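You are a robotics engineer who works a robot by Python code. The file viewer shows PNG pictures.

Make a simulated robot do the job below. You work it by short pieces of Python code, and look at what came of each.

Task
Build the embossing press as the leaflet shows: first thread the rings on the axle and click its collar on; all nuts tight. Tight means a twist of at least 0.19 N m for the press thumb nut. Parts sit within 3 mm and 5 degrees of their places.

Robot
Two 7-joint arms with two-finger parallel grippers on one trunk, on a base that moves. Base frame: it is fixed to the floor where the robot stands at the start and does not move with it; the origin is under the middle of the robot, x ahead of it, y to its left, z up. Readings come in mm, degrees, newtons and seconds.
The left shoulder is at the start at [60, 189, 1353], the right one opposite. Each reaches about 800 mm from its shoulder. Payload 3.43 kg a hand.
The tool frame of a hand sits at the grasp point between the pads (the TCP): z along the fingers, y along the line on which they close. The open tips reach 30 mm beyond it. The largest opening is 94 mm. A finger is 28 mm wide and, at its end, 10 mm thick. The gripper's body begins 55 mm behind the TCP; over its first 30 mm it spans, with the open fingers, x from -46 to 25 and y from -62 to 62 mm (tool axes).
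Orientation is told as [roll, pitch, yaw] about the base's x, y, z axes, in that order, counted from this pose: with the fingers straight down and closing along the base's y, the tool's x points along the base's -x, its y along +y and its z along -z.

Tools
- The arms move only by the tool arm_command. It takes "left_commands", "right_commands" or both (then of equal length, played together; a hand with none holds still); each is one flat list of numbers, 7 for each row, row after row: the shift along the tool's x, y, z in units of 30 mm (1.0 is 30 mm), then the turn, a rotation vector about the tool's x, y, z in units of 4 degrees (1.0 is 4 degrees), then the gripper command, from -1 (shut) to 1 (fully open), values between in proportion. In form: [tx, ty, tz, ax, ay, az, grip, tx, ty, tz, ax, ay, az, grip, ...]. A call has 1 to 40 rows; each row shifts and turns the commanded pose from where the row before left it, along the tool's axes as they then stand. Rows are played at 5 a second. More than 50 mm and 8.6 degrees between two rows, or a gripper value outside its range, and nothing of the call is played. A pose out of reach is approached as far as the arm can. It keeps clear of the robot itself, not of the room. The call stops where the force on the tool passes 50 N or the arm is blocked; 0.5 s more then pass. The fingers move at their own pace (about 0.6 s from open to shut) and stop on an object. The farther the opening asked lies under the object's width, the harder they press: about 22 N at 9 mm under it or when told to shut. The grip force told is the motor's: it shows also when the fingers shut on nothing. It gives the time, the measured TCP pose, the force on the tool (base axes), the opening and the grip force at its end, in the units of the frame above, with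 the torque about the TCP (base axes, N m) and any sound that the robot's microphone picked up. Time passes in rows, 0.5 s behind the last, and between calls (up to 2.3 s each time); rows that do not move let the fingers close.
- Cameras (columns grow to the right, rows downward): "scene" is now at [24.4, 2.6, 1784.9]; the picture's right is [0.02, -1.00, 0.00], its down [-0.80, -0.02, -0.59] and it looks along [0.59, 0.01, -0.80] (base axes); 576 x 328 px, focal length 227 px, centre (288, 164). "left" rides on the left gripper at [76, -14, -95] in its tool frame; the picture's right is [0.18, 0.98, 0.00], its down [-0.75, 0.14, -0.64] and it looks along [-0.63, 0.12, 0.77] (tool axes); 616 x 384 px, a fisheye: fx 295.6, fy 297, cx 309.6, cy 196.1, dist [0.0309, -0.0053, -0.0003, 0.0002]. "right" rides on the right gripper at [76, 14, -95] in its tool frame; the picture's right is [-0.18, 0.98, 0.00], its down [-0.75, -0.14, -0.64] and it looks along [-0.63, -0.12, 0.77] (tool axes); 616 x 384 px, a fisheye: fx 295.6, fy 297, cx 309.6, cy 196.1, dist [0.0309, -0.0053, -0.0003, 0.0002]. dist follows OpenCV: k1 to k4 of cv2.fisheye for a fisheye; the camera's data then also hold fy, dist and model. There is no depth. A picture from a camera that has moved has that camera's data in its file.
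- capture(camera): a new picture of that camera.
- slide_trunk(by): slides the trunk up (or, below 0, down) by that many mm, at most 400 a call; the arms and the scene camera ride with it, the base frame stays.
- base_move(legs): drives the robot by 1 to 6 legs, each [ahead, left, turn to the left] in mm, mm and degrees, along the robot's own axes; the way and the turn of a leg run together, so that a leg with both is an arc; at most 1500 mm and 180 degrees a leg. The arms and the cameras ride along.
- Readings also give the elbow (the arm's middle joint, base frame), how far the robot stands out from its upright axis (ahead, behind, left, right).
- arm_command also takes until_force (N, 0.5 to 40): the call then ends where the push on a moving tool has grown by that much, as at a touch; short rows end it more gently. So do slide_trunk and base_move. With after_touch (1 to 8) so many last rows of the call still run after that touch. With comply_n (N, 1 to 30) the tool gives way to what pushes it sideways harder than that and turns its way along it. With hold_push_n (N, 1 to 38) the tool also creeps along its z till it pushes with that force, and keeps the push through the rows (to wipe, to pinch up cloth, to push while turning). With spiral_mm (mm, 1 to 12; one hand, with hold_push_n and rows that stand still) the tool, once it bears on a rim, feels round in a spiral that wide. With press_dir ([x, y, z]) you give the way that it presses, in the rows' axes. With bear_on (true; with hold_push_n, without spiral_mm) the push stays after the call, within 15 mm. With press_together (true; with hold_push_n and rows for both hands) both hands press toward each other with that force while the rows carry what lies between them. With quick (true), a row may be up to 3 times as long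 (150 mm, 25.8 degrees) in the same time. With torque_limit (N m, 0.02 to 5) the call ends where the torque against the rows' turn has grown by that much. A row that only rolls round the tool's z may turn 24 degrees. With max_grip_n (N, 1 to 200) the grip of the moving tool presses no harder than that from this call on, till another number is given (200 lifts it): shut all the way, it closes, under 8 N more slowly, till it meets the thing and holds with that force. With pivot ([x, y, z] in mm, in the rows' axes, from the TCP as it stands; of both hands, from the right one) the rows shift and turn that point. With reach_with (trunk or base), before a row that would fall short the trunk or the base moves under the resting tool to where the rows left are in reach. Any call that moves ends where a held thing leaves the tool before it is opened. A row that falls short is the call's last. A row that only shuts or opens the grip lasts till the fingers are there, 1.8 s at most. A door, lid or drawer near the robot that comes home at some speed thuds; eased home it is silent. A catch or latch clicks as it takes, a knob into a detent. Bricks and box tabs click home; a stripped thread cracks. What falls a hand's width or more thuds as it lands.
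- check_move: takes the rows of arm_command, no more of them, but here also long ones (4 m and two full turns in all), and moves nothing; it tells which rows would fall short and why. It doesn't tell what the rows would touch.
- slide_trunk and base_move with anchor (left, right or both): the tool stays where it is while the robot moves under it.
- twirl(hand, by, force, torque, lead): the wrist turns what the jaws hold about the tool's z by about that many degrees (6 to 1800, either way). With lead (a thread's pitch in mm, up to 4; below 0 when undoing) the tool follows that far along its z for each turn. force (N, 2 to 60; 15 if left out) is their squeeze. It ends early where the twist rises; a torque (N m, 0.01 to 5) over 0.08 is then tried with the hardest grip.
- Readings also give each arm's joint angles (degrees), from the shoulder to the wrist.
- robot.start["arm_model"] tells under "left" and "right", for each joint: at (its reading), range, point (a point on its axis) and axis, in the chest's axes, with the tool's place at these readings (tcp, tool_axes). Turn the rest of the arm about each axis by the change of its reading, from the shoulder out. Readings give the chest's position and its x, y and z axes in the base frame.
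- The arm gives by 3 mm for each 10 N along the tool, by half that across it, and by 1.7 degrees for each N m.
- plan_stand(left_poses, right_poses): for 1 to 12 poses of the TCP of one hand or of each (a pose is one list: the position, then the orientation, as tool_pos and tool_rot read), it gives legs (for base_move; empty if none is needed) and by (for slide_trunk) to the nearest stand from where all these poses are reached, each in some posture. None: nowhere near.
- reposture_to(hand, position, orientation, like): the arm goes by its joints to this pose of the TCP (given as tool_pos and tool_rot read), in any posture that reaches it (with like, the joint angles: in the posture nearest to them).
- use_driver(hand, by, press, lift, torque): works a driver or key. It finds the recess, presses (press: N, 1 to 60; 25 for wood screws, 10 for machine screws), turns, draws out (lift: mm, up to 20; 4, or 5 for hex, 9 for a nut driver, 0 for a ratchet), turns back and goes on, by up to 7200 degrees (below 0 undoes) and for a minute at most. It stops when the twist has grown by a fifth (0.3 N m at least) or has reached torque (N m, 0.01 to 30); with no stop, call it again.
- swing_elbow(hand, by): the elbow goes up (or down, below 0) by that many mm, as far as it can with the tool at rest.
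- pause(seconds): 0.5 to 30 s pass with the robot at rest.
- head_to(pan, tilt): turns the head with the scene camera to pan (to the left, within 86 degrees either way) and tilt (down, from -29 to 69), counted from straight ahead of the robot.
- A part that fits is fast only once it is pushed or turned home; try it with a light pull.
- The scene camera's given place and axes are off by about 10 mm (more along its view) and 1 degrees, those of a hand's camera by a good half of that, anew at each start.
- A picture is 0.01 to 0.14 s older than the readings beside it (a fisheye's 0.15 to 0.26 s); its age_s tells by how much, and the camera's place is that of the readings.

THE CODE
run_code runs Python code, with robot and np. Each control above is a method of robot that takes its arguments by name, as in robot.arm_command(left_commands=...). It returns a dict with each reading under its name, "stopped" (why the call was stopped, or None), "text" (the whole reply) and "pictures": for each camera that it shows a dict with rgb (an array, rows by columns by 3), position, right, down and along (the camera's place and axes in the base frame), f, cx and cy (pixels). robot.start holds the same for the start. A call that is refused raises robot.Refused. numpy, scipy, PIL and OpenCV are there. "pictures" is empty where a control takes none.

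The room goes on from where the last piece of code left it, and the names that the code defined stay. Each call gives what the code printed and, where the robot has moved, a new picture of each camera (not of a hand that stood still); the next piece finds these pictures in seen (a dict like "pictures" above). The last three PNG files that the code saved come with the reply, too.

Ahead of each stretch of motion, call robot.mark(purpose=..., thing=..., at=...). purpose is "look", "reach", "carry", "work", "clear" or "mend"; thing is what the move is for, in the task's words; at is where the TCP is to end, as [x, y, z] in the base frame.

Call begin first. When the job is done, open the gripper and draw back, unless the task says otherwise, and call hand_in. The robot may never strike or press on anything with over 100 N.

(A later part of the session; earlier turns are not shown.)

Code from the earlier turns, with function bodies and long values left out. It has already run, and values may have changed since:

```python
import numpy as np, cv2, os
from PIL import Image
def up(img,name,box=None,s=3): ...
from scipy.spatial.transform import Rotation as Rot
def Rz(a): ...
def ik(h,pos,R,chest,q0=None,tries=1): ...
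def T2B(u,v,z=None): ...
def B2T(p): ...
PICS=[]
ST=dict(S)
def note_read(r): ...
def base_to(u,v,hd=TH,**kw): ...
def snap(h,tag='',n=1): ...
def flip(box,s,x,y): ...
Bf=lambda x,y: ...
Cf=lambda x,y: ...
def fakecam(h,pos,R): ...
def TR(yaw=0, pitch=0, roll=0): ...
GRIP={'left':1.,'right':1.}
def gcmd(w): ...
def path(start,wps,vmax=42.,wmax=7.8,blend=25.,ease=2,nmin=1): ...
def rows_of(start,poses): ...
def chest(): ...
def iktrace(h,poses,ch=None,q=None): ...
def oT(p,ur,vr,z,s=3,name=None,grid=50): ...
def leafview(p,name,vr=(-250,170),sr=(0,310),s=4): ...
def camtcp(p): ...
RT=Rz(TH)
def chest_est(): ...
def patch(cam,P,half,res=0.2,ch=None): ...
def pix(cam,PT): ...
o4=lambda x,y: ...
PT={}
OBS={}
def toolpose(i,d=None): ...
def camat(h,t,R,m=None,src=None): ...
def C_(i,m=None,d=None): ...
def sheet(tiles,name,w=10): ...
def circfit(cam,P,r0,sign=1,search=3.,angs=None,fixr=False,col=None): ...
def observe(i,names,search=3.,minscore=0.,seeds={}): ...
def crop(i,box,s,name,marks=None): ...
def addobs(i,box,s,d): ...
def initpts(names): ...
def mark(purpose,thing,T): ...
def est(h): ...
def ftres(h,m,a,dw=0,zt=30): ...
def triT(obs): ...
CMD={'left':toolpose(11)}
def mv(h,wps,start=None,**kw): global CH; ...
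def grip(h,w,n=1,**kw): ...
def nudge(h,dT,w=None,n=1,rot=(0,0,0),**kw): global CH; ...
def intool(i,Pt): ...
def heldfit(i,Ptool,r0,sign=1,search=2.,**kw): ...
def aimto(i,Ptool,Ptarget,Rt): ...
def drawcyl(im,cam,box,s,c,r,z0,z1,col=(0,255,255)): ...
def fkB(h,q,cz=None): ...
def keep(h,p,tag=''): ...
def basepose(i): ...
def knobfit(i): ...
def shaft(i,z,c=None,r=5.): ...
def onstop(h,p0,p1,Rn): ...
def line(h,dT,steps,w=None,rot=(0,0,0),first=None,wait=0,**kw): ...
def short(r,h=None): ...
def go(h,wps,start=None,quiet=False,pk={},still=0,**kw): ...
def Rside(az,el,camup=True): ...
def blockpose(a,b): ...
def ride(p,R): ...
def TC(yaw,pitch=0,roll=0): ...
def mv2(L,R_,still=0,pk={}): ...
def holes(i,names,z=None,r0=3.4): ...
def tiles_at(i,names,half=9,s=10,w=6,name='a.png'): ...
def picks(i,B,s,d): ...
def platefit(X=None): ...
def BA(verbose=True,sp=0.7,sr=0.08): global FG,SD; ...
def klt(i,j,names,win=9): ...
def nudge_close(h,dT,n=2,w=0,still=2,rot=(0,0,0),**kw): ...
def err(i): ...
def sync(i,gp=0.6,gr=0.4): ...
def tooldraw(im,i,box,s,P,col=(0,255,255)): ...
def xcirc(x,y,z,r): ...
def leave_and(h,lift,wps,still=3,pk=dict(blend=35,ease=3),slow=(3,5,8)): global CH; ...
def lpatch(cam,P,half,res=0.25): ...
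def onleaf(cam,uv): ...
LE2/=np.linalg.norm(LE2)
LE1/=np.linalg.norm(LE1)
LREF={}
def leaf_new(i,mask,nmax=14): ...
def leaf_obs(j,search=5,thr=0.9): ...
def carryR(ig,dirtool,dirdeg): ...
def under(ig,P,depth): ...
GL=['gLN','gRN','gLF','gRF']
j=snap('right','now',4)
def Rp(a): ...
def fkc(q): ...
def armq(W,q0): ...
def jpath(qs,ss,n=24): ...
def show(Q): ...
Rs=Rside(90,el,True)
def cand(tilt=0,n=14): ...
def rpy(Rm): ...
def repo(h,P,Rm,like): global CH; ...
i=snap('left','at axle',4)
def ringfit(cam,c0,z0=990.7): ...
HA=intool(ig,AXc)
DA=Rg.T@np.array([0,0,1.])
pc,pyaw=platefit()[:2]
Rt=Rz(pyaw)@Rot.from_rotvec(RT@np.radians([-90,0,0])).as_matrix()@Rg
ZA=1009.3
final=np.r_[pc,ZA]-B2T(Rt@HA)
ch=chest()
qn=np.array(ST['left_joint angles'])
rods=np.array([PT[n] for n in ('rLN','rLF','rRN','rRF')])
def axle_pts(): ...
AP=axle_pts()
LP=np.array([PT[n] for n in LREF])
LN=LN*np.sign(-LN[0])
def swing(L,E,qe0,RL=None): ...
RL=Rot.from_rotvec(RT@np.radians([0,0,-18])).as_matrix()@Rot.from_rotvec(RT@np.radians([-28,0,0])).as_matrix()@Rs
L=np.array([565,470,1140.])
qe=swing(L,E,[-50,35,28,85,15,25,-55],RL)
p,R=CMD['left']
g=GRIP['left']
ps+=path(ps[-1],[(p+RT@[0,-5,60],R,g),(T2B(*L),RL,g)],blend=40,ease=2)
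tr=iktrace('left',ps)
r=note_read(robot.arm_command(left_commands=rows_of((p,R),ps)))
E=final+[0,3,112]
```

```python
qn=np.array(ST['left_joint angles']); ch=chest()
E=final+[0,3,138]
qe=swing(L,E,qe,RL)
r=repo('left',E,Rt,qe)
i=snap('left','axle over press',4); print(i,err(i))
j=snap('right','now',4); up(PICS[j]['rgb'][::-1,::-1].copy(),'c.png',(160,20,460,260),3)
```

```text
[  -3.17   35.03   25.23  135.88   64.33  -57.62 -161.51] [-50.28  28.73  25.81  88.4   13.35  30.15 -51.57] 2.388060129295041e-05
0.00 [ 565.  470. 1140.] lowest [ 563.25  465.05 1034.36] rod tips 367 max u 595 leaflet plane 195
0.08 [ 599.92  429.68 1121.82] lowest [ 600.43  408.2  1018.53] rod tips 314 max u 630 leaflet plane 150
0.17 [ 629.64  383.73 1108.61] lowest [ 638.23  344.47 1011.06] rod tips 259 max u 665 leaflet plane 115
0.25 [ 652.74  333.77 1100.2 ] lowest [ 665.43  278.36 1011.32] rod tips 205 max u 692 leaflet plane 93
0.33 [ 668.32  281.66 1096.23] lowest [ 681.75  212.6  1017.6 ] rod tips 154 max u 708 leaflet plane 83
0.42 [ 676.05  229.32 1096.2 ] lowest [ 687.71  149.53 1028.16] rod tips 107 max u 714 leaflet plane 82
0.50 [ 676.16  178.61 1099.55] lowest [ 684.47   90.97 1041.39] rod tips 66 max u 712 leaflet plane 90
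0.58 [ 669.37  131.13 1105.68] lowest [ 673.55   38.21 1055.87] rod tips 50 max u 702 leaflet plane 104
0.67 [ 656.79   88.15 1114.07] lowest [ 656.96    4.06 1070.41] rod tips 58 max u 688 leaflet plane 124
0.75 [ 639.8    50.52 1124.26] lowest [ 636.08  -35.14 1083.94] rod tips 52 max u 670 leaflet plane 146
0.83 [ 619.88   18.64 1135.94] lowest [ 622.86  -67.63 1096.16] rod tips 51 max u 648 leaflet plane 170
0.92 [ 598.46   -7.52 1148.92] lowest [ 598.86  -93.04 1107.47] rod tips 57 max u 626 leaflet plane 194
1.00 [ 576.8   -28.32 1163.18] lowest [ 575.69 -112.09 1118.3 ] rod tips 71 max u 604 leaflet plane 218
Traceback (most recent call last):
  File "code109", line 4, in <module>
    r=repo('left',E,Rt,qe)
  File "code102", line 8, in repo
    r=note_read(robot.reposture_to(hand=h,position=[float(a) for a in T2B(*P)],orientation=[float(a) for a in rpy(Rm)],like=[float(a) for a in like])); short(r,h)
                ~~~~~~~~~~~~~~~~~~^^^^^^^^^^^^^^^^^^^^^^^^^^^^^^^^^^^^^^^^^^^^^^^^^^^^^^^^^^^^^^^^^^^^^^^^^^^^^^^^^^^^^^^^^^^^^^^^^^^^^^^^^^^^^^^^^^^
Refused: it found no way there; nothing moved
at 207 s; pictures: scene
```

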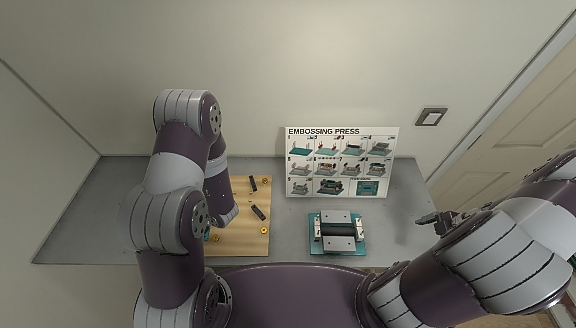

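```python
def vet(E,Re,q0):
    e,qb=ik('left',T2B(*E),Re,ch,q0); lo=1e9; d=1e9; dip=1e9
    for s in np.linspace(0,1,25):
        a,Ra,P=fkc(qn+s*(qb-qn)); X=(a+AP@Ra.T)@RT; d=min(d,np.linalg.norm(X[:,None]-rods[None],axis=2).min()); lo=min(lo,X[:,2].min()); dip=min(dip,a[2])
    print(E,qb,'e %.2f lowest %.0f rods %.0f dip %.0f'%(e,lo,d,dip-min(E[2],1140))); return qb,lo,d
done=False
for E in [(577,20,1135),(577,70,1135),(577,130,1130),(575,190,1125)]:
    qb,lo,d=vet(E,Rt,[-42,25,30,100,10,20,-60])
    if lo<1000 or d<28: continue
    try:
        r=repo('left',E,Rt,qb); done=True; break
    except robot.Refused as ex: print('refused',ex)
if done:
    i=snap('left','axle over press',4); print(i,err(i))
    j=snap('right','now',4); up(PICS[j]['rgb'][::-1,::-1].copy(),'c.png',(160,20,460,260),3)
```

```text
(577, 20, 1135) [-45.6   26.59  29.5   95.67  19.37  22.38 -62.65] e 0.00 lowest 1010 rods 26 dip -42
(577, 70, 1135) [-39.8   19.72  35.35 100.55  24.09  19.74 -73.28] e 0.00 lowest 1012 rods 15 dip -38
(577, 130, 1130) [-31.29  11.26  45.08 102.6   29.11  18.24 -86.89] e 0.00 lowest 1012 rods 24 dip -32
(575, 190, 1125) [-21.07   3.41  54.28 103.16  31.6   18.36 -99.61] e 0.00 lowest 1012 rods 56 dip -27
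refused it found no way there; nothing moved
at 207 s; pictures: scene
```

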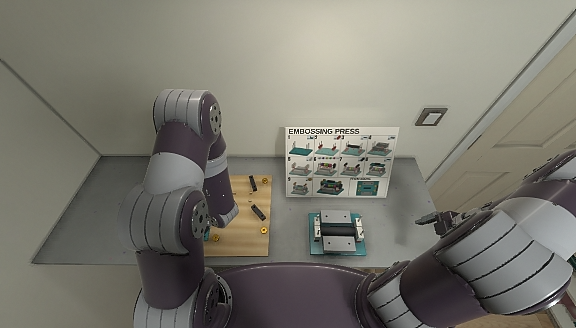

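```python
p,R=CMD['left']; g=GRIP['left']
E=final+[0,0,112]
print(robot.check_move(left_commands=rows_of((p,R),[(T2B(*E),Rt,g)]))['text'])
def candback(tilt,n=14,via=(560,215,1330),q7m=-118):
    qe=ik('left',T2B(*E),Rt,ch,[-50,30,28,88,15,26,-54])[1]
    qm=np.r_[armq(via,[-25,10,35,115,0,15,-50]),0,-22,q7m]
    qk=np.r_[armq((via[0]+8,via[1]-90,via[2]+5),[-35,15,35,110,0,15,-50]),0,10,-80]
    Q=jpath([qn,qm,qk,qe],[0,.45,.72,1],n); W=[]
    for k,q in enumerate(Q):
        if k==0: continue
        a,Ra,_=fkc(q); w=np.sin(np.pi*k/n)
        W.append((a,Rot.from_rotvec(RT@np.radians([tilt*w,0,0])).as_matrix()@Ra,g))
    return Q,path((p,R,g),W,blend=15,ease=3)
np.set_printoptions(precision=1)
Q,ps=candback(0); show(Q); print(len(ps))
for tilt in (-8,-4,-2,0,2,4,8):
    Q,ps=candback(tilt); r=robot.check_move(left_commands=rows_of((p,R),ps)); print(tilt,r['text'][:150], iktrace('left',ps)[-1])
np.set_printoptions(precision=2)
```

```text
left hand would fall short: row 1 (row 1: joint 4, 7 at its end (1 is at the shoulder); short by 350.0 mm and 45.0 degrees; another posture of the arm reaches the last pose; with reach_with the robot looks for a place from which the rows are in reach)
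[  -3.4   34.8   25.2  136.2   64.7  -57.7 -161.6] [ 563.6  469.7 1141.6] z [ 2.4  7.5 -6.1] x [1.9 5.8 7.9] wrist [ 514.   315.6 1267.3]
[  -6.5   28.5   28.9  132.8   48.5  -53.4 -156.3] [ 623.   416.3 1141.1] z [ 4.8  5.5 -6.8] x [2.6 6.5 7.1] wrist [ 523.9  303.2 1280.5]
[  -9.8   23.1   32.   129.5   33.7  -48.5 -150.2] [ 661.6  354.2 1147.1] z [ 6.3  3.2 -7.1] x [3.7 6.8 6.3] wrist [ 532.7  289.5 1292.8]
[ -13.1   18.8   34.5  126.4   20.9  -43.1 -143.5] [ 679.9  293.8 1154.9] z [ 6.8  0.9 -7.3] x [5.  6.7 5.5] wrist [ 540.4  274.5 1303.9]
[ -16.4   15.6   36.3  123.3   10.7  -37.1 -136.3] [ 683.1  242.4 1161. ] z [ 6.6 -0.8 -7.5] x [6.  6.4 4.7] wrist [ 547.3  258.1 1313.7]
[ -19.8   13.5   37.5  120.3    3.6  -30.8 -128.6] [ 678.   202.7 1163.7] z [ 6.1 -1.8 -7.7] x [6.8 6.2 3.9] wrist [ 553.3  240.4 1322.1]
[ -23.3   12.6   38.   117.4    0.2  -24.1 -120.5] [ 669.7  174.  1162.8] z [ 5.4 -2.3 -8.1] x [7.1 6.3 3. ] wrist [ 558.6  221.1 1328.5]
[ -26.9   12.9   37.8  114.7    0.   -16.5 -111.6] [ 657.5  152.5 1157.1] z [ 4.6 -2.3 -8.6] x [7.  6.9 1.9] wrist [ 562.7  200.2 1332.5]
[ -30.7   14.3   36.8  112.3    0.    -7.3 -101. ] [ 636.6  135.2 1146.7] z [ 3.5 -2.1 -9.1] x [6.5 7.6 0.8] wrist [ 565.   177.3 1334.2]
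[-34.4  16.5  35.3 109.9   0.    2.  -90.2] [ 614.3  120.3 1137.8] z [ 2.3 -1.6 -9.6] x [5.7 8.2 0. ] wrist [ 566.4  152.8 1334.4]
[-38.   18.8  33.7 106.9   0.    9.5 -80.7] [ 598.8  103.3 1133.7] z [ 1.5 -1.2 -9.8] x [ 4.8  8.8 -0.3] wrist [ 567.9  127.2 1334.9]
[-41.4  21.3  32.3 103.    1.1  15.2 -72.6] [ 591.6   80.1 1133.2] z [ 1.  -1.  -9.9] x [ 3.9  9.2 -0.5] wrist [ 570.4   99.8 1336.1]
[-44.6  24.4  30.8  98.2   4.4  20.2 -65.2] [ 586.1   50.  1133.4] z [ 0.6 -1.  -9.9] x [ 2.7  9.6 -0.8] wrist [ 573.5   69.8 1337.1]
[-47.6  27.9  29.2  92.7   9.1  24.3 -58.5] [ 581.2   12.7 1134.6] z [ 0.2 -1.2 -9.9] x [ 1.4  9.8 -1.2] wrist [ 576.2   37.7 1338. ]
[-50.5  31.8  27.4  86.5  14.5  27.4 -52.7] [ 576.8  -31.3 1137.2] z [-0.  -1.7 -9.8] x [ 0.1  9.8 -1.7] wrist [ 577.7    4.5 1339. ]
21
-8 left hand would fall short: row 17 (row 17: the arm can't take that pose from this posture; short by 7.0 mm and 2.0 degrees; another posture of the ar [   0.   -50.5   53.5  -15.6  111.8 -163.2  -23.5  124.8]
-4 left hand would fall short: row 17 (row 17: the arm can't take that pose from this posture; short by 21.0 mm and 7.0 degrees; another posture of the a [   0.   -50.5   52.4  -13.5  110.8 -163.2  -23.5  124.8]
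-2 left hand would fall short: row 16, 17, 18 (row 16: the arm can't take that pose from this posture; short by 23.0 mm and 7.0 degrees; another posture  [  0.  -50.5  48.9  -6.6 107.3  16.8  23.6 -55.1]
0 every row is in reach [  0.  -50.5  41.2   8.7  98.8  16.1  24.6 -54.4]
2 left hand would fall short: row 15, 16, 17, 18, 19, 20 (row 15: the arm can't take that pose from this posture; short by 8.0 mm and 3.0 degrees; anoth [  0.  -50.5  54.2 -16.9 112.5  16.8  23.5 -55.2]
4 left hand would fall short: row 15, 16, 17, 18, 19, 21 (row 15: the arm can't take that pose from this posture; short by 18.0 mm and 6.0 degrees; anot [   0.   -50.5   52.   -12.7  110.4 -163.2  -23.5  124.8]
8 left hand would fall short: row 14, 15, 16, 17, 18, 19 (row 14: joint 7 at its end (1 is at the shoulder); short by 8.0 mm and 3.0 degrees; another po [  66.   -54.7   50.6  -12.4  124.3  137.    -0.6 -172. ]
at 207 s; pictures: scene
```

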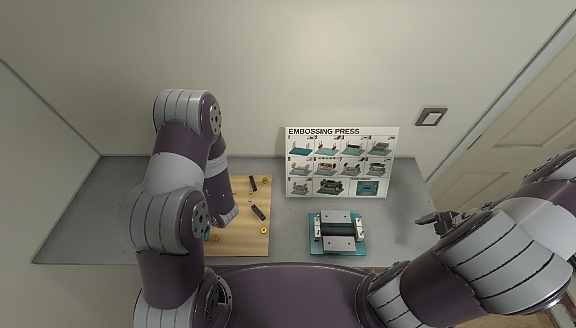

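```python
Q,_=candback(0)
W=[fkc(q)[:2]+(g,) for q in Q[1:7]]
ps=path((p,R,g),W,blend=20,ease=2); rows=rows_of((p,R),ps); print(len(ps),robot.check_move(left_commands=rows)['text'])
print(min(((a[0]+AP@a[1].T)@RT)[:,2].min() for a in ps), min((((a[0]+AP@a[1].T)@RT-LP.mean(0))@LN).min() for a in ps))
r=note_read(robot.arm_command(left_commands=rows)); short(r,'left'); CMD['left']=ps[-1][:2]; CH=chest_est()
qn=np.array(ST['left_joint angles']); ch=chest()
E=final+[0,0,105]
qb,lo,d=vet(E,Rt,[-50,32,28,86,15,27,-53])
```

```text
12 every row is in reach
1034.614915462458 120.5492888664165
t 209.7 stopped: None |  | chest z 1356.3
left T=[ 669.78  171.49 1161.3 ] rot=[  32.    17.5 -138.6] F(T)=[-1.54  0.27 -2.7 ] M(T)=[ 0.04 -0.02  0.01] w=35.2 gf=21.6 q=[-23.7, 23.5, 21.1, 128.1, 0.7, -28.8, -120.8]
[ 576.8   -31.32 1130.18] [-50.5   32.36  28.26  85.97  14.96  26.58 -53.18] e 0.00 lowest 1080 rods 33 dip -2
at 210 s; pictures: scene, left
```

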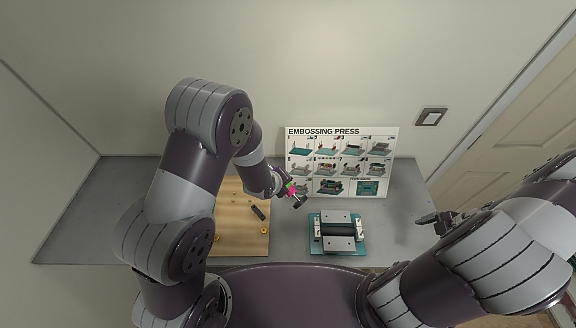

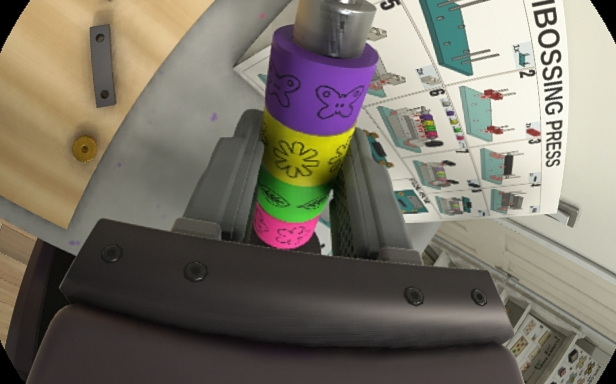

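```python
done=False
try:
    r=repo('left',E,Rt,qb); done=True
except robot.Refused as ex:
    print('refused',ex)
    p,R=CMD['left']; p0,R0q,_=fkc(qn)
    for f in (0.75,):
        qk=qn+f*(qb-qn); qk[4]=qn[4]; qk[6]+=0
        Q=jpath([qn,qk,qb],[0,f,1],12); show(Q)
        dR=R@R0q.T
        W=[(fkc(q)[0]+(p-p0)*(1-k/12),Rot.from_rotvec(Rot.from_matrix(dR).as_rotvec()*(1-k/12)).as_matrix()@fkc(q)[1],g) for k,q in enumerate(Q)][1:]
        ps=path((p,R,g),W,blend=15,ease=2); print(len(ps),robot.check_move(left_commands=rows_of((p,R),ps))['text']); print(iktrace('left',ps))
if done:
    i=snap('left','axle over press',4); print(i,err(i))
    j=snap('right','now',4); up(PICS[j]['rgb'][::-1,::-1].copy(),'c.png',(160,20,460,260),3)
```

```text
refused it found no way there; nothing moved
[ -23.7   23.5   21.1  128.1    0.7  -28.8 -120.8] [ 668.27  172.13 1161.81] z [ 5.43 -2.3  -8.08] x [7.15 6.31 3.01] wrist [ 556.97  219.28 1327.38]
[ -25.93   24.24   21.7   124.59    0.7   -24.18 -115.17] [ 667.93  155.25 1155.59] z [ 5.02 -2.37 -8.32] x [7.05 6.69 2.35] wrist [ 565.08  203.74 1326.16]
[ -28.17   24.98   22.29  121.08    0.7   -19.57 -109.53] [ 666.46  138.35 1149.99] z [ 4.6  -2.4  -8.55] x [6.87 7.06 1.72] wrist [ 572.16  187.51 1325.25]
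[ -30.4    25.71   22.89  117.57    0.7   -14.95 -103.9 ] [ 663.84  121.52 1145.  ] z [ 4.18 -2.4  -8.76] x [6.63 7.4  1.14] wrist [ 578.15  170.66 1324.64]
[-32.63  26.45  23.49 114.06   0.7  -10.34 -98.26] [ 660.1   104.82 1140.64] z [ 3.76 -2.36 -8.96] x [6.32 7.73 0.61] wrist [ 583.02  153.26 1324.32]
[-34.87  27.19  24.08 110.55   0.7   -5.72 -92.63] [ 655.24   88.34 1136.91] z [ 3.34 -2.3  -9.14] x [5.95 8.04 0.16] wrist [ 586.72  135.4  1324.3 ]
[-37.1   27.93  24.68 107.04   0.7   -1.11 -86.99] [ 649.29   72.15 1133.81] z [ 2.93 -2.2  -9.31] x [ 5.52  8.33 -0.23] wrist [ 589.21  117.15 1324.58]
[-39.33  28.67  25.27 103.53   0.7    3.51 -81.36] [ 642.28   56.33 1131.35] z [ 2.53 -2.06 -9.45] x [ 5.05  8.61 -0.53] wrist [ 590.48   98.61 1325.14]
[-41.57  29.4   25.87 100.02   0.7    8.12 -75.72] [ 634.24   40.94 1129.52] z [ 2.14 -1.9  -9.58] x [ 4.55  8.88 -0.75] wrist [ 590.48   79.85 1325.98]
[-43.8   30.14  26.47  96.5    0.7   12.74 -70.09] [ 625.2    26.06 1128.32] z [ 1.76 -1.7  -9.7 ] x [ 4.01  9.12 -0.88] wrist [ 589.22   60.96 1327.1 ]
[-46.03  30.88  27.06  92.99   3.08  17.35 -64.45] [ 613.44    9.93 1127.79] z [ 1.31 -1.57 -9.79] x [ 3.09  9.45 -1.1 ] wrist [ 586.68   42.04 1328.48]
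[-48.27  31.62  27.66  89.48   8.62  21.97 -58.82] [ 596.92   -9.53 1128.24] z [ 0.69 -1.6  -9.85] x [ 1.66  9.75 -1.46] wrist [ 582.85   23.18 1330.13]
[-50.5   32.36  28.26  85.97  14.96  26.58 -53.18] [ 576.8   -31.32 1130.18] z [-0.04 -1.74 -9.85] x [ 0.1   9.85 -1.75] wrist [ 577.73    4.46 1332.03]
11 every row is in reach
[[   0.    -24.43   24.32   20.33  126.81    0.17  -26.23 -117.57]
 [   0.    -26.82   26.2    19.11  124.28    0.15  -21.82 -111.63]
 [   0.    -30.45   28.98   17.26  120.43    0.03  -15.02 -102.47]
 [   0.    -34.16   31.73   15.36  116.55   -0.24   -8.02  -92.97]
 [   0.    -37.95   36.04   10.44  114.4    -3.3    -1.21  -80.51]
 [   0.    -41.77   38.62    8.61  110.36    1.31    6.18  -75.58]
 [   0.    -45.04   40.79    7.    107.01    2.66   12.48  -67.47]
 [   0.    -47.13   42.14    6.02  104.81    7.06   16.61  -62.93]
 [   0.    -48.87   43.23    5.25  102.97   12.     20.04  -59.13]
 [   0.    -49.97   43.92    4.77  101.81   15.37   22.23  -56.7 ]
 [   0.    -50.5    44.26    4.55  101.24   17.01   23.25  -55.44]]
at 210 s; pictures: scene
```

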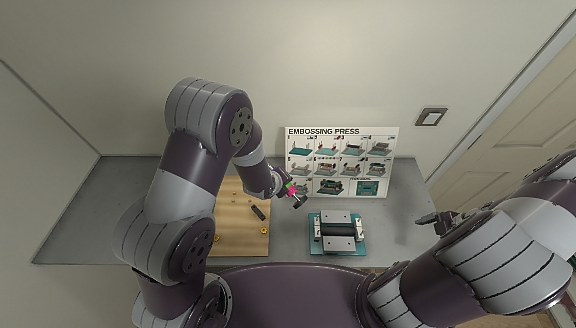

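```python
ps+=[ps[-1]]
r=note_read(robot.arm_command(left_commands=rows_of((p,R),ps))); short(r,'left'); CMD['left']=ps[-1][:2]; CH=chest_est()
a,Ra=est('left'); e=B2T(a)-E; w=np.degrees(Rot.from_matrix(Ra@Rt.T).magnitude()); print(e,w)
assert r['stopped'] is None and np.abs(e).max()<5 and w<1.5
r=mv('left',[(final+[0,0,21],Rt)],pk=dict(ease=4,vmax=30),still=3)
i=snap('left','axle over notches',4); print(i,err(i))
T=observe(i,GL,3.,0.5); sheet(T,'a.png',7); print(leaf_obs(i)); BA(i)
print(aimto(i,HA,np.r_[pc,ZA],Rt))
j=snap('right','now',4); up(PICS[j]['rgb'][::-1,::-1].copy(),'c.png',(210,60,400,220),5)
```

```text
t 212.5 stopped: None |  | chest z 1357.0
left T=[ 577.8   -32.43 1130.6 ] rot=[ -0.1  -9.8 -90.3] F(T)=[-0.31  0.33 -3.4 ] M(T)=[0.08 0.   0.02] w=35.2 gf=22.0 q=[-50.5, 43.4, 6.2, 100.2, 16.5, 23.4, -54.7]
[ 0.28 -0.43  0.45] 0.3204747790138567
rows 10
t 214.5 stopped: None |  | chest z 1357.0
left T=[ 576.21  -32.69 1047.6 ] rot=[ -0.1  -9.8 -90.3] F(T)=[ 0.31 -0.33 -4.1 ] M(T)=[ 0.08 -0.03  0.05] w=35.2 gf=22.0 q=[-50.7, 53.4, 11.3, 93.7, 25.0, 15.4, -63.6]
  aim [ 576.8   -31.32 1046.18] fk [ 574.86  -31.27 1047.5 ] rot err [0.22 0.   0.12]
92 (array([-1.23, -0.66,  1.09]), array([ 0.24, -0.01,  0.19]))
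17
mount L [-5.19  4.7   0.72  0.09 -0.19 -0.77] plate (array([576.8 , -27.08]), np.float64(-0.6950230249232014)) tips z 1051.9
92 left 21 rms 0.22 [ 0.58 -0.26 -0.5  -0.05 -0.05 -0.  ] [('gRF', 0.9)]
(array([  0.65,   0.92, -21.59]), array([-0.19,  0.06, -0.19]))
at 215 s; pictures: scene, left, a.png, c.png
```

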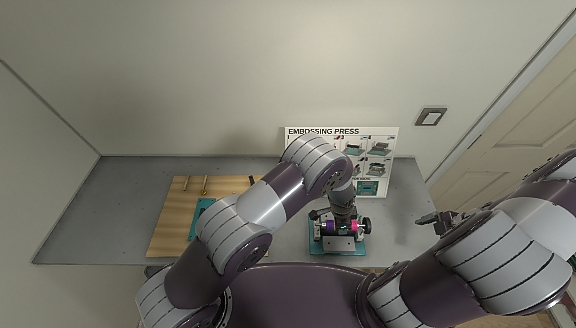

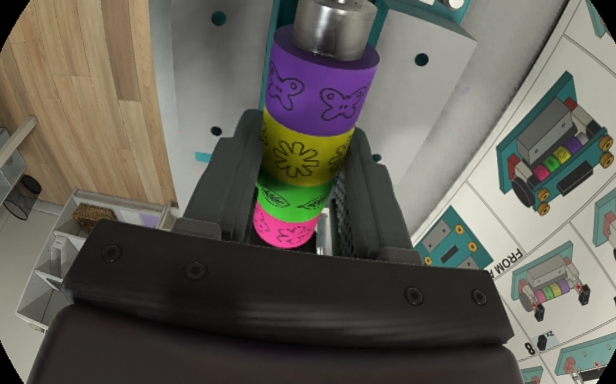

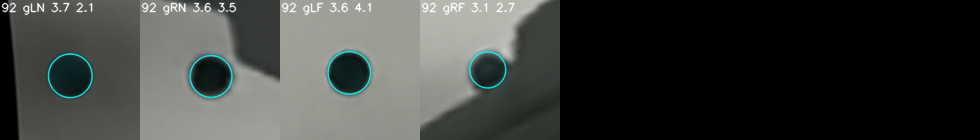

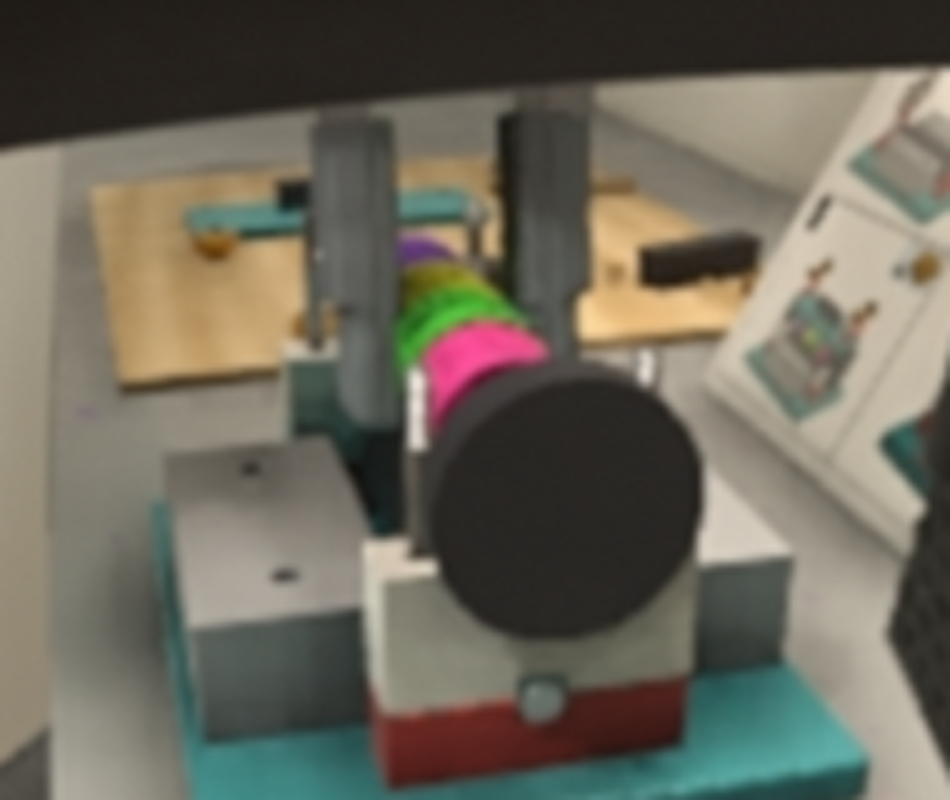

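```python
OBS.pop((92,'gRF'),None); BA(False)
box=np.array([240,0,420,140]); ims=[]
def axcirc(s,r_):
    a=np.radians(np.arange(0,361,10)); e1=np.cross(DA,[0,1,0]); e1/=np.linalg.norm(e1); e2=np.cross(DA,e1); return HA+s*DA+r_*(np.cos(a)[:,None]*e1+np.sin(a)[:,None]*e2)
for k in (91,92):
    im=crop(k,box,4,None)
    for s,r_ in [(1094.9-1048.3,18),(1068.9-1048.3,18),(1096-1048.3,12),(1112-1048.3,12)]: tooldraw(im,k,box,4,axcirc(s,r_))
    ims.append(im)
Image.fromarray(np.hstack(ims)).save('a.png')
k=snap('scene','now',6); up(PICS[k]['rgb'],'s.png',(295,200,385,265),11)
```

```text
at 215 s; pictures: a.png, s.png
```

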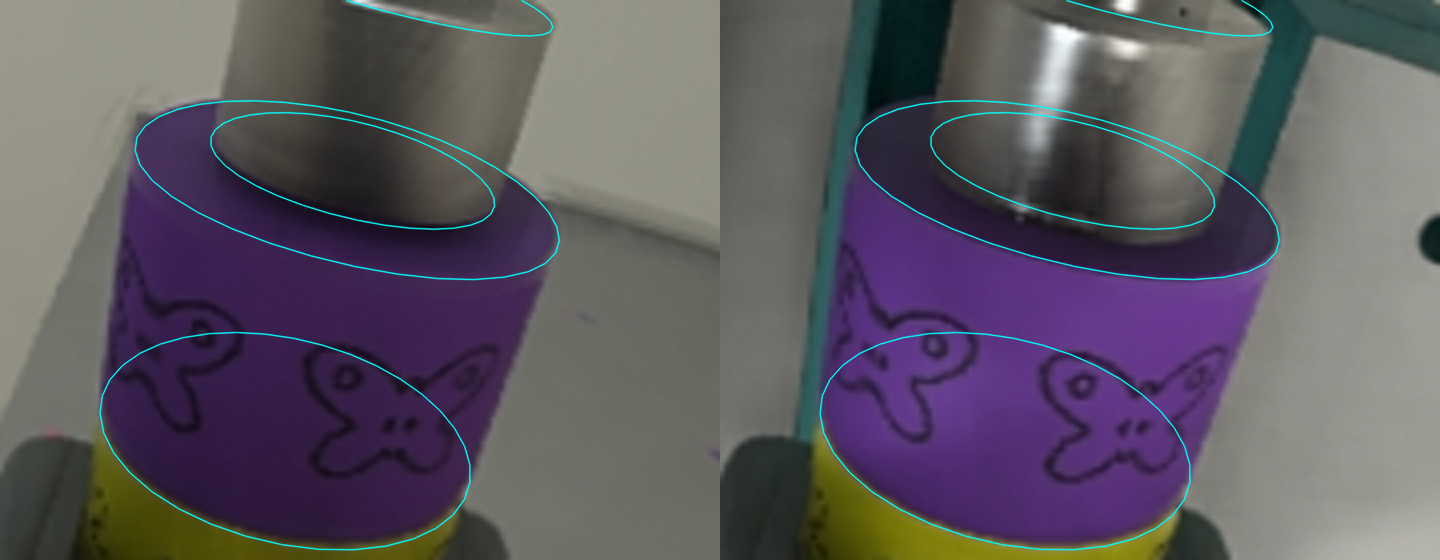

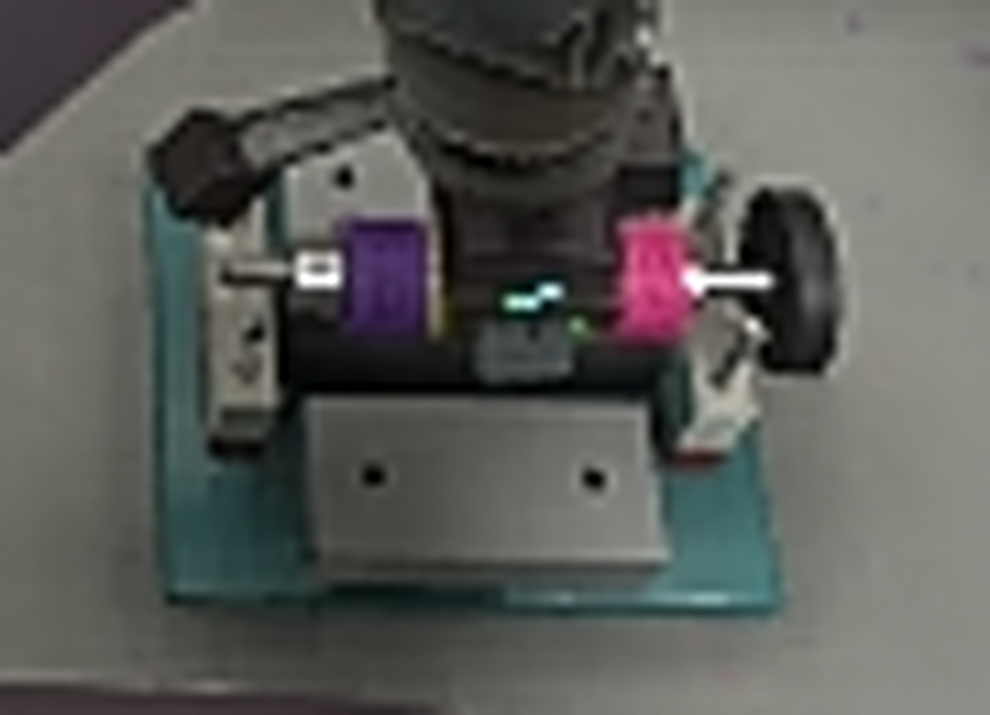

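```python
r=line('left',(0,0,-24.5),[2,4,4,4,3,3,2,1.5,1],first=(0.65,1.9,0),rot=(-0.15,0,-0.15),until_force=5)
i=snap('left','axle down',4); print(i,err(i))
T=observe(i,['gLN','gRN','gLF'],3.,0.5); print(leaf_obs(i)); BA(i)
print(aimto(i,HA,np.r_[pc,ZA],Rt))
j=snap('right','now',4); up(PICS[j]['rgb'][::-1,::-1].copy(),'c.png',(210,60,400,220),5)
k=snap('scene','now',6); up(PICS[k]['rgb'],'s.png',(295,200,385,265),11)
```

```text
t 216.9 stopped: stopped in row 9 (left hand): the force on the tool changed by as much as was asked; the commanded pose now lies on the row's line, as far along as the tool got |  | chest z 1356.9
left T=[ 578.55  -30.02 1025.7 ] rot=[ -0.2 -10.3 -91. ] F(T)=[-1.13  0.29 -1.2 ] M(T)=[ 0.03 -0.    0.01] w=35.2 gf=22.0 q=[-50.2, 55.6, 13.7, 90.9, 30.0, 13.9, -69.6]
  aim [ 577.45  -29.42 1021.68] cmd [ 577.45  -29.42 1024.3 ] fk [ 575.95  -29.02 1025.84] rot err [-0.01  0.11 -0.22]
95 (array([-0.31, -0.06,  1.63]), array([-0.06,  0.05, -0.24]))
10
mount L [-5.19  4.71  0.74  0.1  -0.19 -0.77] plate (array([576.79, -27.05]), np.float64(-0.6966495783410007)) tips z 1051.9
95 left 13 rms 0.16 [ 0.38 -0.61 -0.46 -0.02  0.02  0.07] []
(array([-0.72, -1.22, -0.3 ]), array([ 0.23, -0.07,  0.31]))
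at 217 s; pictures: scene, left, c.png, s.png
```

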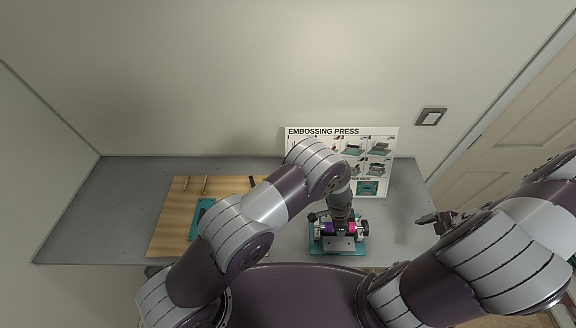

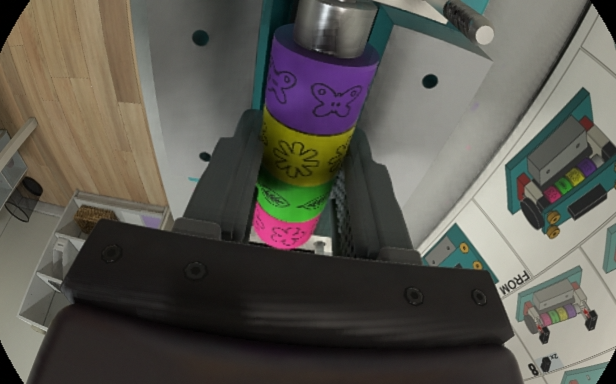

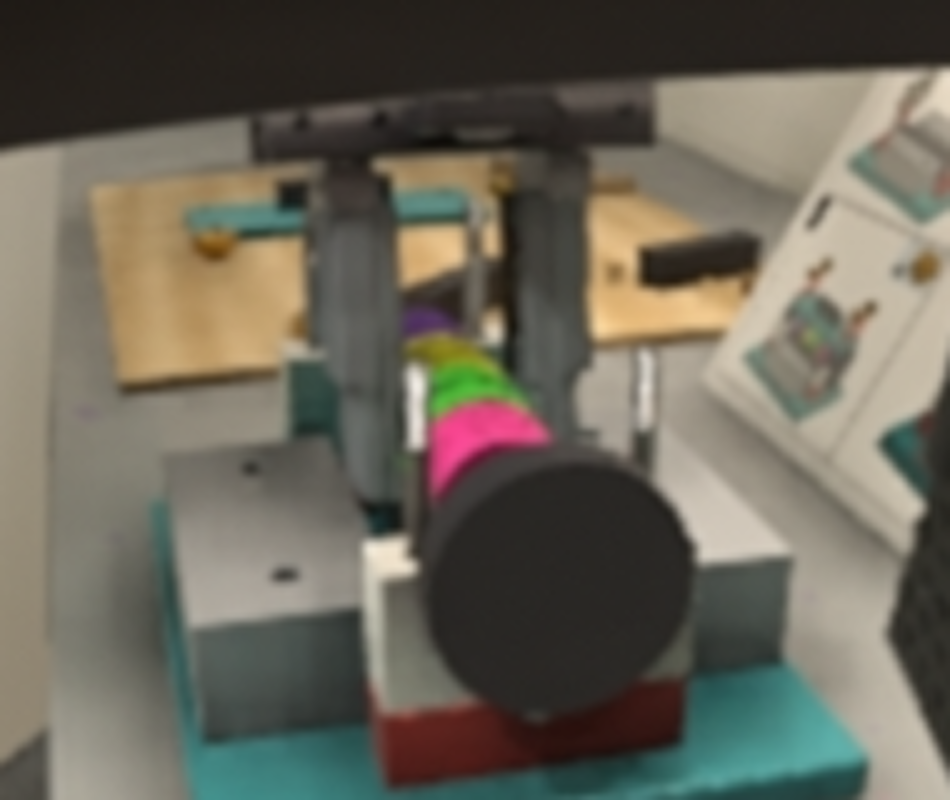

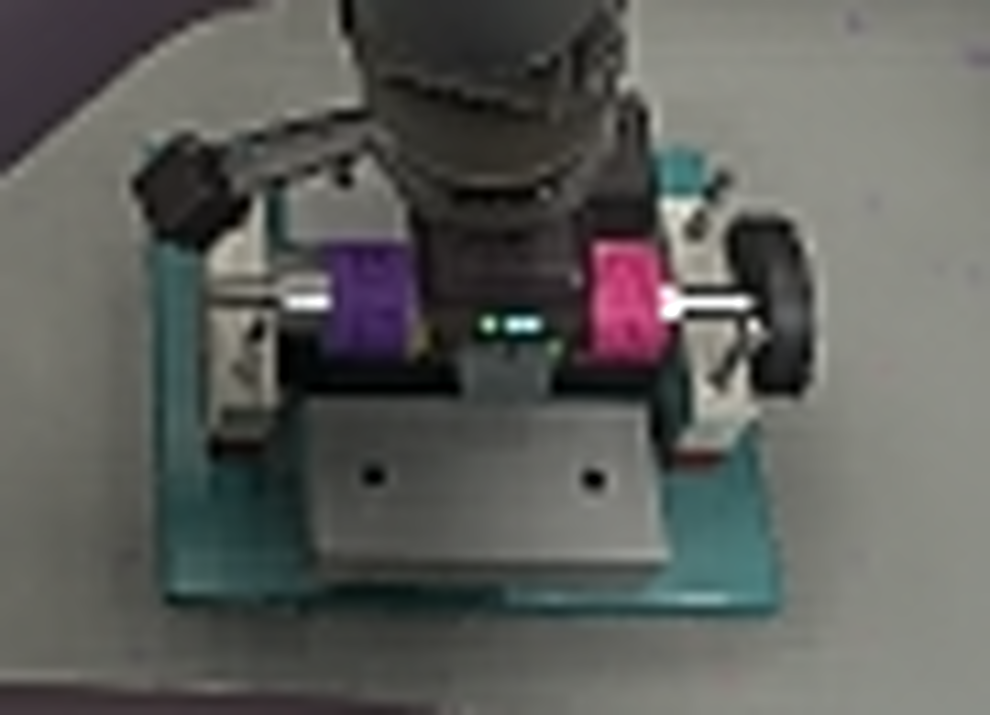

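```python
Pq=np.array([730,310,960.]); c=[]
for k in range(len(PICS)):
    if PICS[k]['cam']!='left': continue
    cam=C_(k); u=pix(cam,Pq); o=B2T(cam['position'])
    if 20<u[0]<596 and 10<u[1]<374 and np.dot(B2T(cam['along']),Pq-o)>0: c.append((round(float(np.linalg.norm(o-Pq))),k,u.round().tolist(),o.round().tolist()))
for a in sorted(c)[:16]: print(a)
```

```text
(157, 55, [290.0, 211.0], [719.0, 416.0, 1075.0])
(159, 53, [291.0, 207.0], [719.0, 417.0, 1078.0])
(186, 76, [434.0, 187.0], [673.0, 427.0, 1093.0])
(189, 74, [434.0, 184.0], [672.0, 428.0, 1096.0])
(242, 23, [386.0, 291.0], [633.0, 495.0, 1082.0])
(243, 22, [384.0, 291.0], [633.0, 496.0, 1083.0])
(256, 60, [464.0, 256.0], [533.0, 402.0, 1096.0])
(257, 30, [238.0, 308.0], [746.0, 538.0, 1077.0])
(257, 31, [239.0, 311.0], [745.0, 539.0, 1076.0])
(257, 62, [465.0, 257.0], [532.0, 402.0, 1096.0])
(270, 18, [179.0, 295.0], [798.0, 542.0, 1081.0])
(273, 17, [178.0, 294.0], [801.0, 543.0, 1082.0])
(364, 12, [191.0, 337.0], [802.0, 646.0, 1081.0])
(364, 13, [189.0, 336.0], [805.0, 645.0, 1082.0])
(373, 11, [108.0, 228.0], [763.0, 624.0, 1159.0])
(375, 45, [507.0, 300.0], [508.0, 40.0, 1096.0])
at 217 s; pictures: none, as the robot has not moved
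```

```python
ur=(600,850); vr=(215,400); s=3; ims=[]
def foot(im,c,yaw,w):
    Rm=Rz(yaw)[:2,:2]
    for sg in (-1,1):
        P=np.array([[-14,sg*w/2],[14,sg*w/2],[14,sg*(w/2+10)],[-14,sg*(w/2+10)]])@Rm.T+c[:2]
        cv2.polylines(im,[(np.c_[(vr[1]-P[:,1])*s,(ur[1]-P[:,0])*s]*16).astype(np.int32)],True,(0,255,255),1,cv2.LINE_AA,4)
c1,a1,_=blockpose('c1a','c1b'); c2,a2,_=blockpose('c2a','c2b'); print(c1,a1,c2,a2)
for k,z in [(55,960),(76,960),(83,960)]:
    im=oT(C_(k),ur,vr,z,s); foot(im,c1,a1+90,86); foot(im,c2,a2-90,86); ims.append(im)
Image.fromarray(np.hstack(ims)).save('a.png')
```

```text
[656.33 270.84 968.6 ] -137.74547465387894 [792.4  305.4  968.81] 20.347794619250195
at 217 s; pictures: a.png
```

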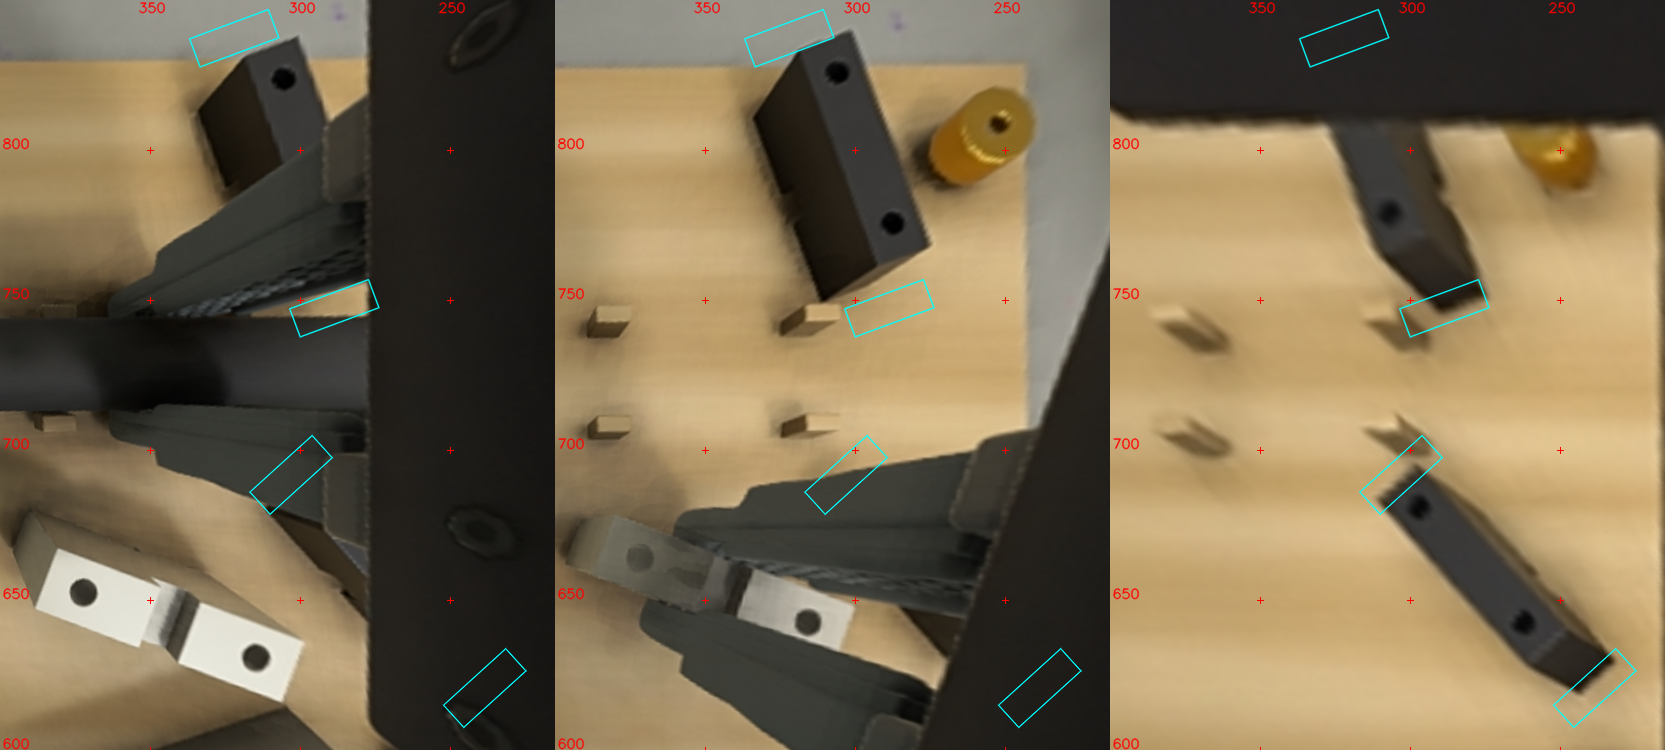

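```python
mark('clear','axle',(577,-30,1100))
grip('left',52,1)
Rg=TR(a1+90); tgt=np.array([c1[0]+0.3,c1[1]-1.0,986.0])
mark('reach','black cap',tgt)
r=leave_and('left',1100,[((615,150,1100),TR(-68),80),((tgt[0],tgt[1]-6,1035),Rg,87),(tgt+[0,0,25],Rg,87),(tgt,Rg,87)],pk=dict(blend=35,ease=4))
i=snap('left','cap1',4); print(i,err(i))
T=observe(i,['c1a','c1b','nutA','nutB','c2a','c2b'],3.,0.5); sheet(T,'a.png',7)
BA(i)
print(blockpose('c1a','c1b')); print(intool(i,(PT['c1a']+PT['c1b'])/2))
j=snap('right','now',4); up(PICS[j]['rgb'][::-1,::-1].copy(),'c.png',(210,60,400,220),5)
```

```text
t 217.5 stopped: None |  | chest z 1357.0
left T=[ 577.03  -30.89 1024.4 ] rot=[ -0.2 -10.3 -90.9] F(T)=[-0.09  0.29  0.5 ] M(T)=[0.   0.02 0.01] w=52.2 gf=0.0 q=[-50.2, 55.8, 13.5, 90.7, 29.7, 14.0, -69.3]
rows 21
t 221.8 stopped: None |  | chest z 1357.4
left T=[656.03 270.36 986.2 ] rot=[ -0.2   0.  -48. ] F(T)=[-0.5   0.27  0.3 ] M(T)=[ 0.01 -0.03 -0.01] w=86.3 gf=0.0 q=[-9.4, 54.8, 19.4, 100.9, 2.7, 4.9, -41.3]
98 (array([-0.77, -0.37,  0.8 ]), array([-0.15,  0.12, -0.25]))
mount L [-5.19  4.71  0.74  0.1  -0.2  -0.77] plate (array([576.8 , -27.05]), np.float64(-0.6966607031639399)) tips z 1051.9
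98 left 3 rms 0.18 [-0.06  0.13 -0.4  -0.01  0.02  0.04] []
(array([656.31, 270.79, 968.66]), np.float64(-137.79123570297014), np.float64(49.94706230614366))
[ 0.55  1.23 17.74]
at 222 s; pictures: scene, left, a.png, c.png
```

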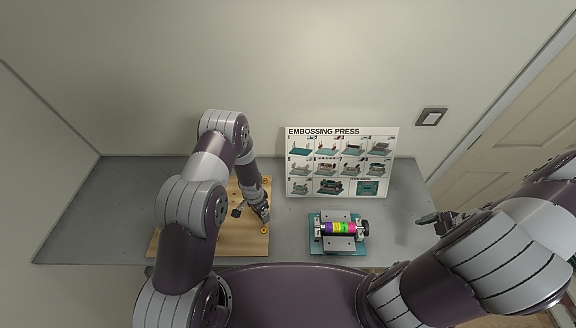

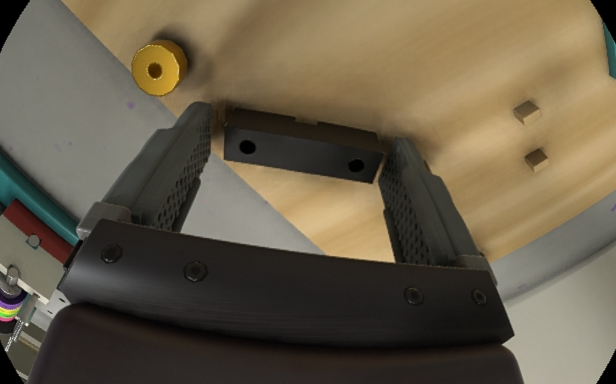

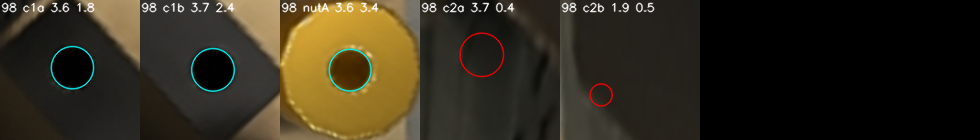

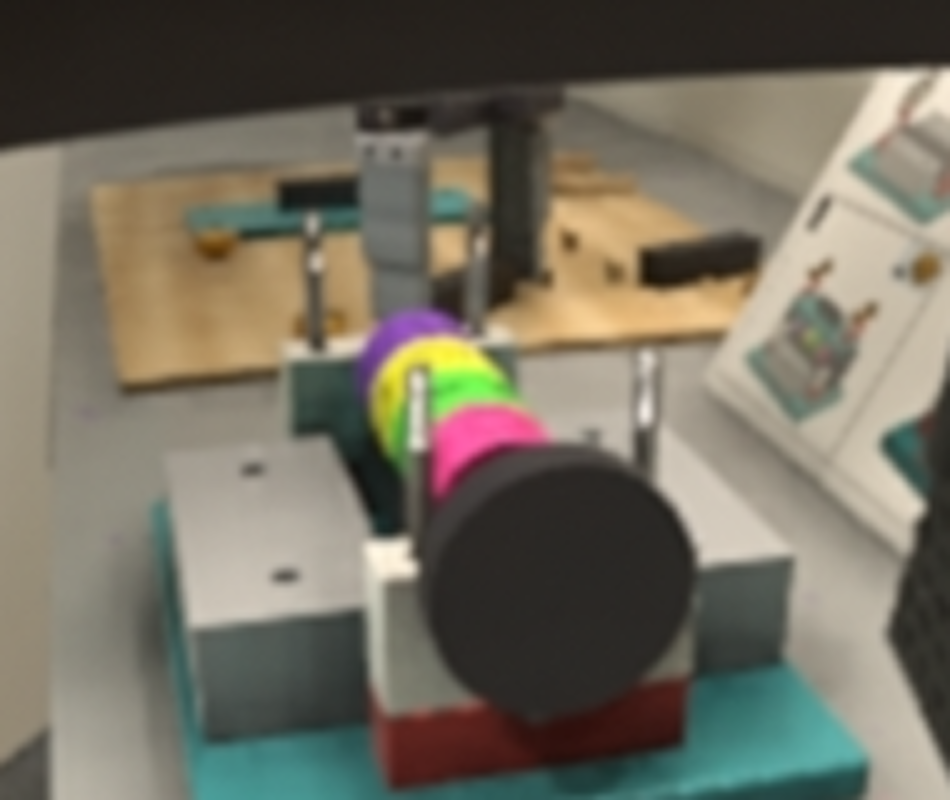

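```python
c=(PT['c1a']+PT['c1b'])/2; t=B2T(toolpose(98)[0]); d=np.r_[(c-t)[:2],-1.0]; print(d)
nudge_close('left',d,2,rot=(0,0,0.2))
ig=snap('left','cap1 held',4); print(ig,err(ig))
T=observe(ig,['nutA'],3.,0.5); BA(ig)
HH=holes(ig,['c1a','c1b']); HC=under(ig,HH.mean(0),20.5); print(HC)
pc,pyaw=platefit()[:2]
Rt=carryR(ig,HH[0]-HH[1],pyaw); print(np.degrees(Rot.from_matrix(Rt@TR(pyaw-90).T).as_rotvec()))
```

```text
[ 0.5   1.19 -1.  ]
t 223.2 stopped: None |  | chest z 1357.4
left T=[657.56 268.72 986.9 ] rot=[ -0.1   0.2 -47.6] F(T)=[ 0.72 -0.31  0.5 ] M(T)=[-0.04  0.05  0.02] w=71.7 gf=22.4 q=[-9.5, 55.0, 19.2, 100.8, 0.1, 5.1, -38.2]
100 (array([-0.37, -1.7 ,  1.98]), array([0.11, 0.14, 0.  ]))
mount L [-5.19  4.71  0.74  0.1  -0.2  -0.77] plate (array([576.79, -27.05]), np.float64(-0.6968429390923222)) tips z 1051.9
100 left 1 rms 0.05 [ 0.13  0.27 -0.18  0.   -0.   -0.  ] []
c1a [ 0.66 25.01 18.1 ] 3.6 1.44
c1b [  1.11 -25.01  18.16] 3.64 1.87
spacing 50.01947370128916
[ 0.82  0.01 38.63]
[ 0.18 -0.03  0.52]
at 223 s; pictures: scene, left
```

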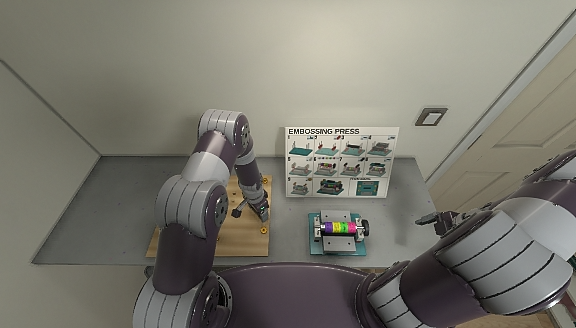

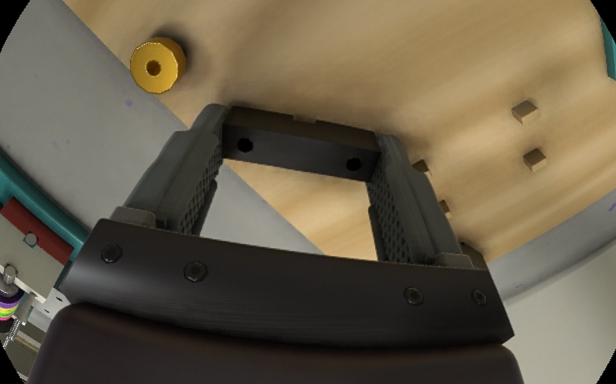

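```python
goal=np.r_[pc+Rz(pyaw)[:2,:2]@[0,-75],1058.9]
tcp=goal-B2T(Rt@HC); print(goal,tcp)
mark('carry','black cap',tcp-[0,0,49.6])
aim=tcp+[0.3,0,-0.5]
r=leave_and('left',1050,[((610,130,1118),TR(-72)),(aim+[0,30,16],Rt),(aim,Rt)],pk=dict(blend=35,ease=4))
i=snap('left','cap1 over rods',4); print(i,err(i))
T=observe(i,GL,3.,0.5); sheet(T,'a.png',7); print(leaf_obs(i)); BA(i)
HH2=np.array([heldfit(i,P,3.6)[0] for P in HH]); print(HH2)
print(aimto(i,HC,goal,Rt))
```

```text
[ 575.88 -102.05 1058.9 ] [ 575.89 -102.99 1097.52]
rows 21
t 227.5 stopped: None |  | chest z 1357.5
left T=[ 575.1  -103.21 1099.9 ] rot=[  0.    0.1 -90. ] F(T)=[ 0.01 -0.73  0.1 ] M(T)=[0.02 0.02 0.  ] w=71.7 gf=22.3 q=[-58.5, 59.5, 3.7, 73.5, -0.1, 43.3, -31.6]
101 (array([-0.75, -0.14,  2.91]), array([-0.01, -0.03,  0.11]))
19
mount L [-5.19  4.72  0.74  0.1  -0.2  -0.77] plate (array([576.78, -27.04]), np.float64(-0.6982378260792713)) tips z 1051.9
101 left 21 rms 0.11 [ 0.45 -0.25 -0.41  0.   -0.01 -0.04] []
[[  0.79  24.96  18.1 ]
 [  1.15 -24.79  18.16]]
(array([ 0.  ,  0.39, -1.99]), array([ 0.01,  0.04, -0.07]))
at 228 s; pictures: scene, left, a.png
```

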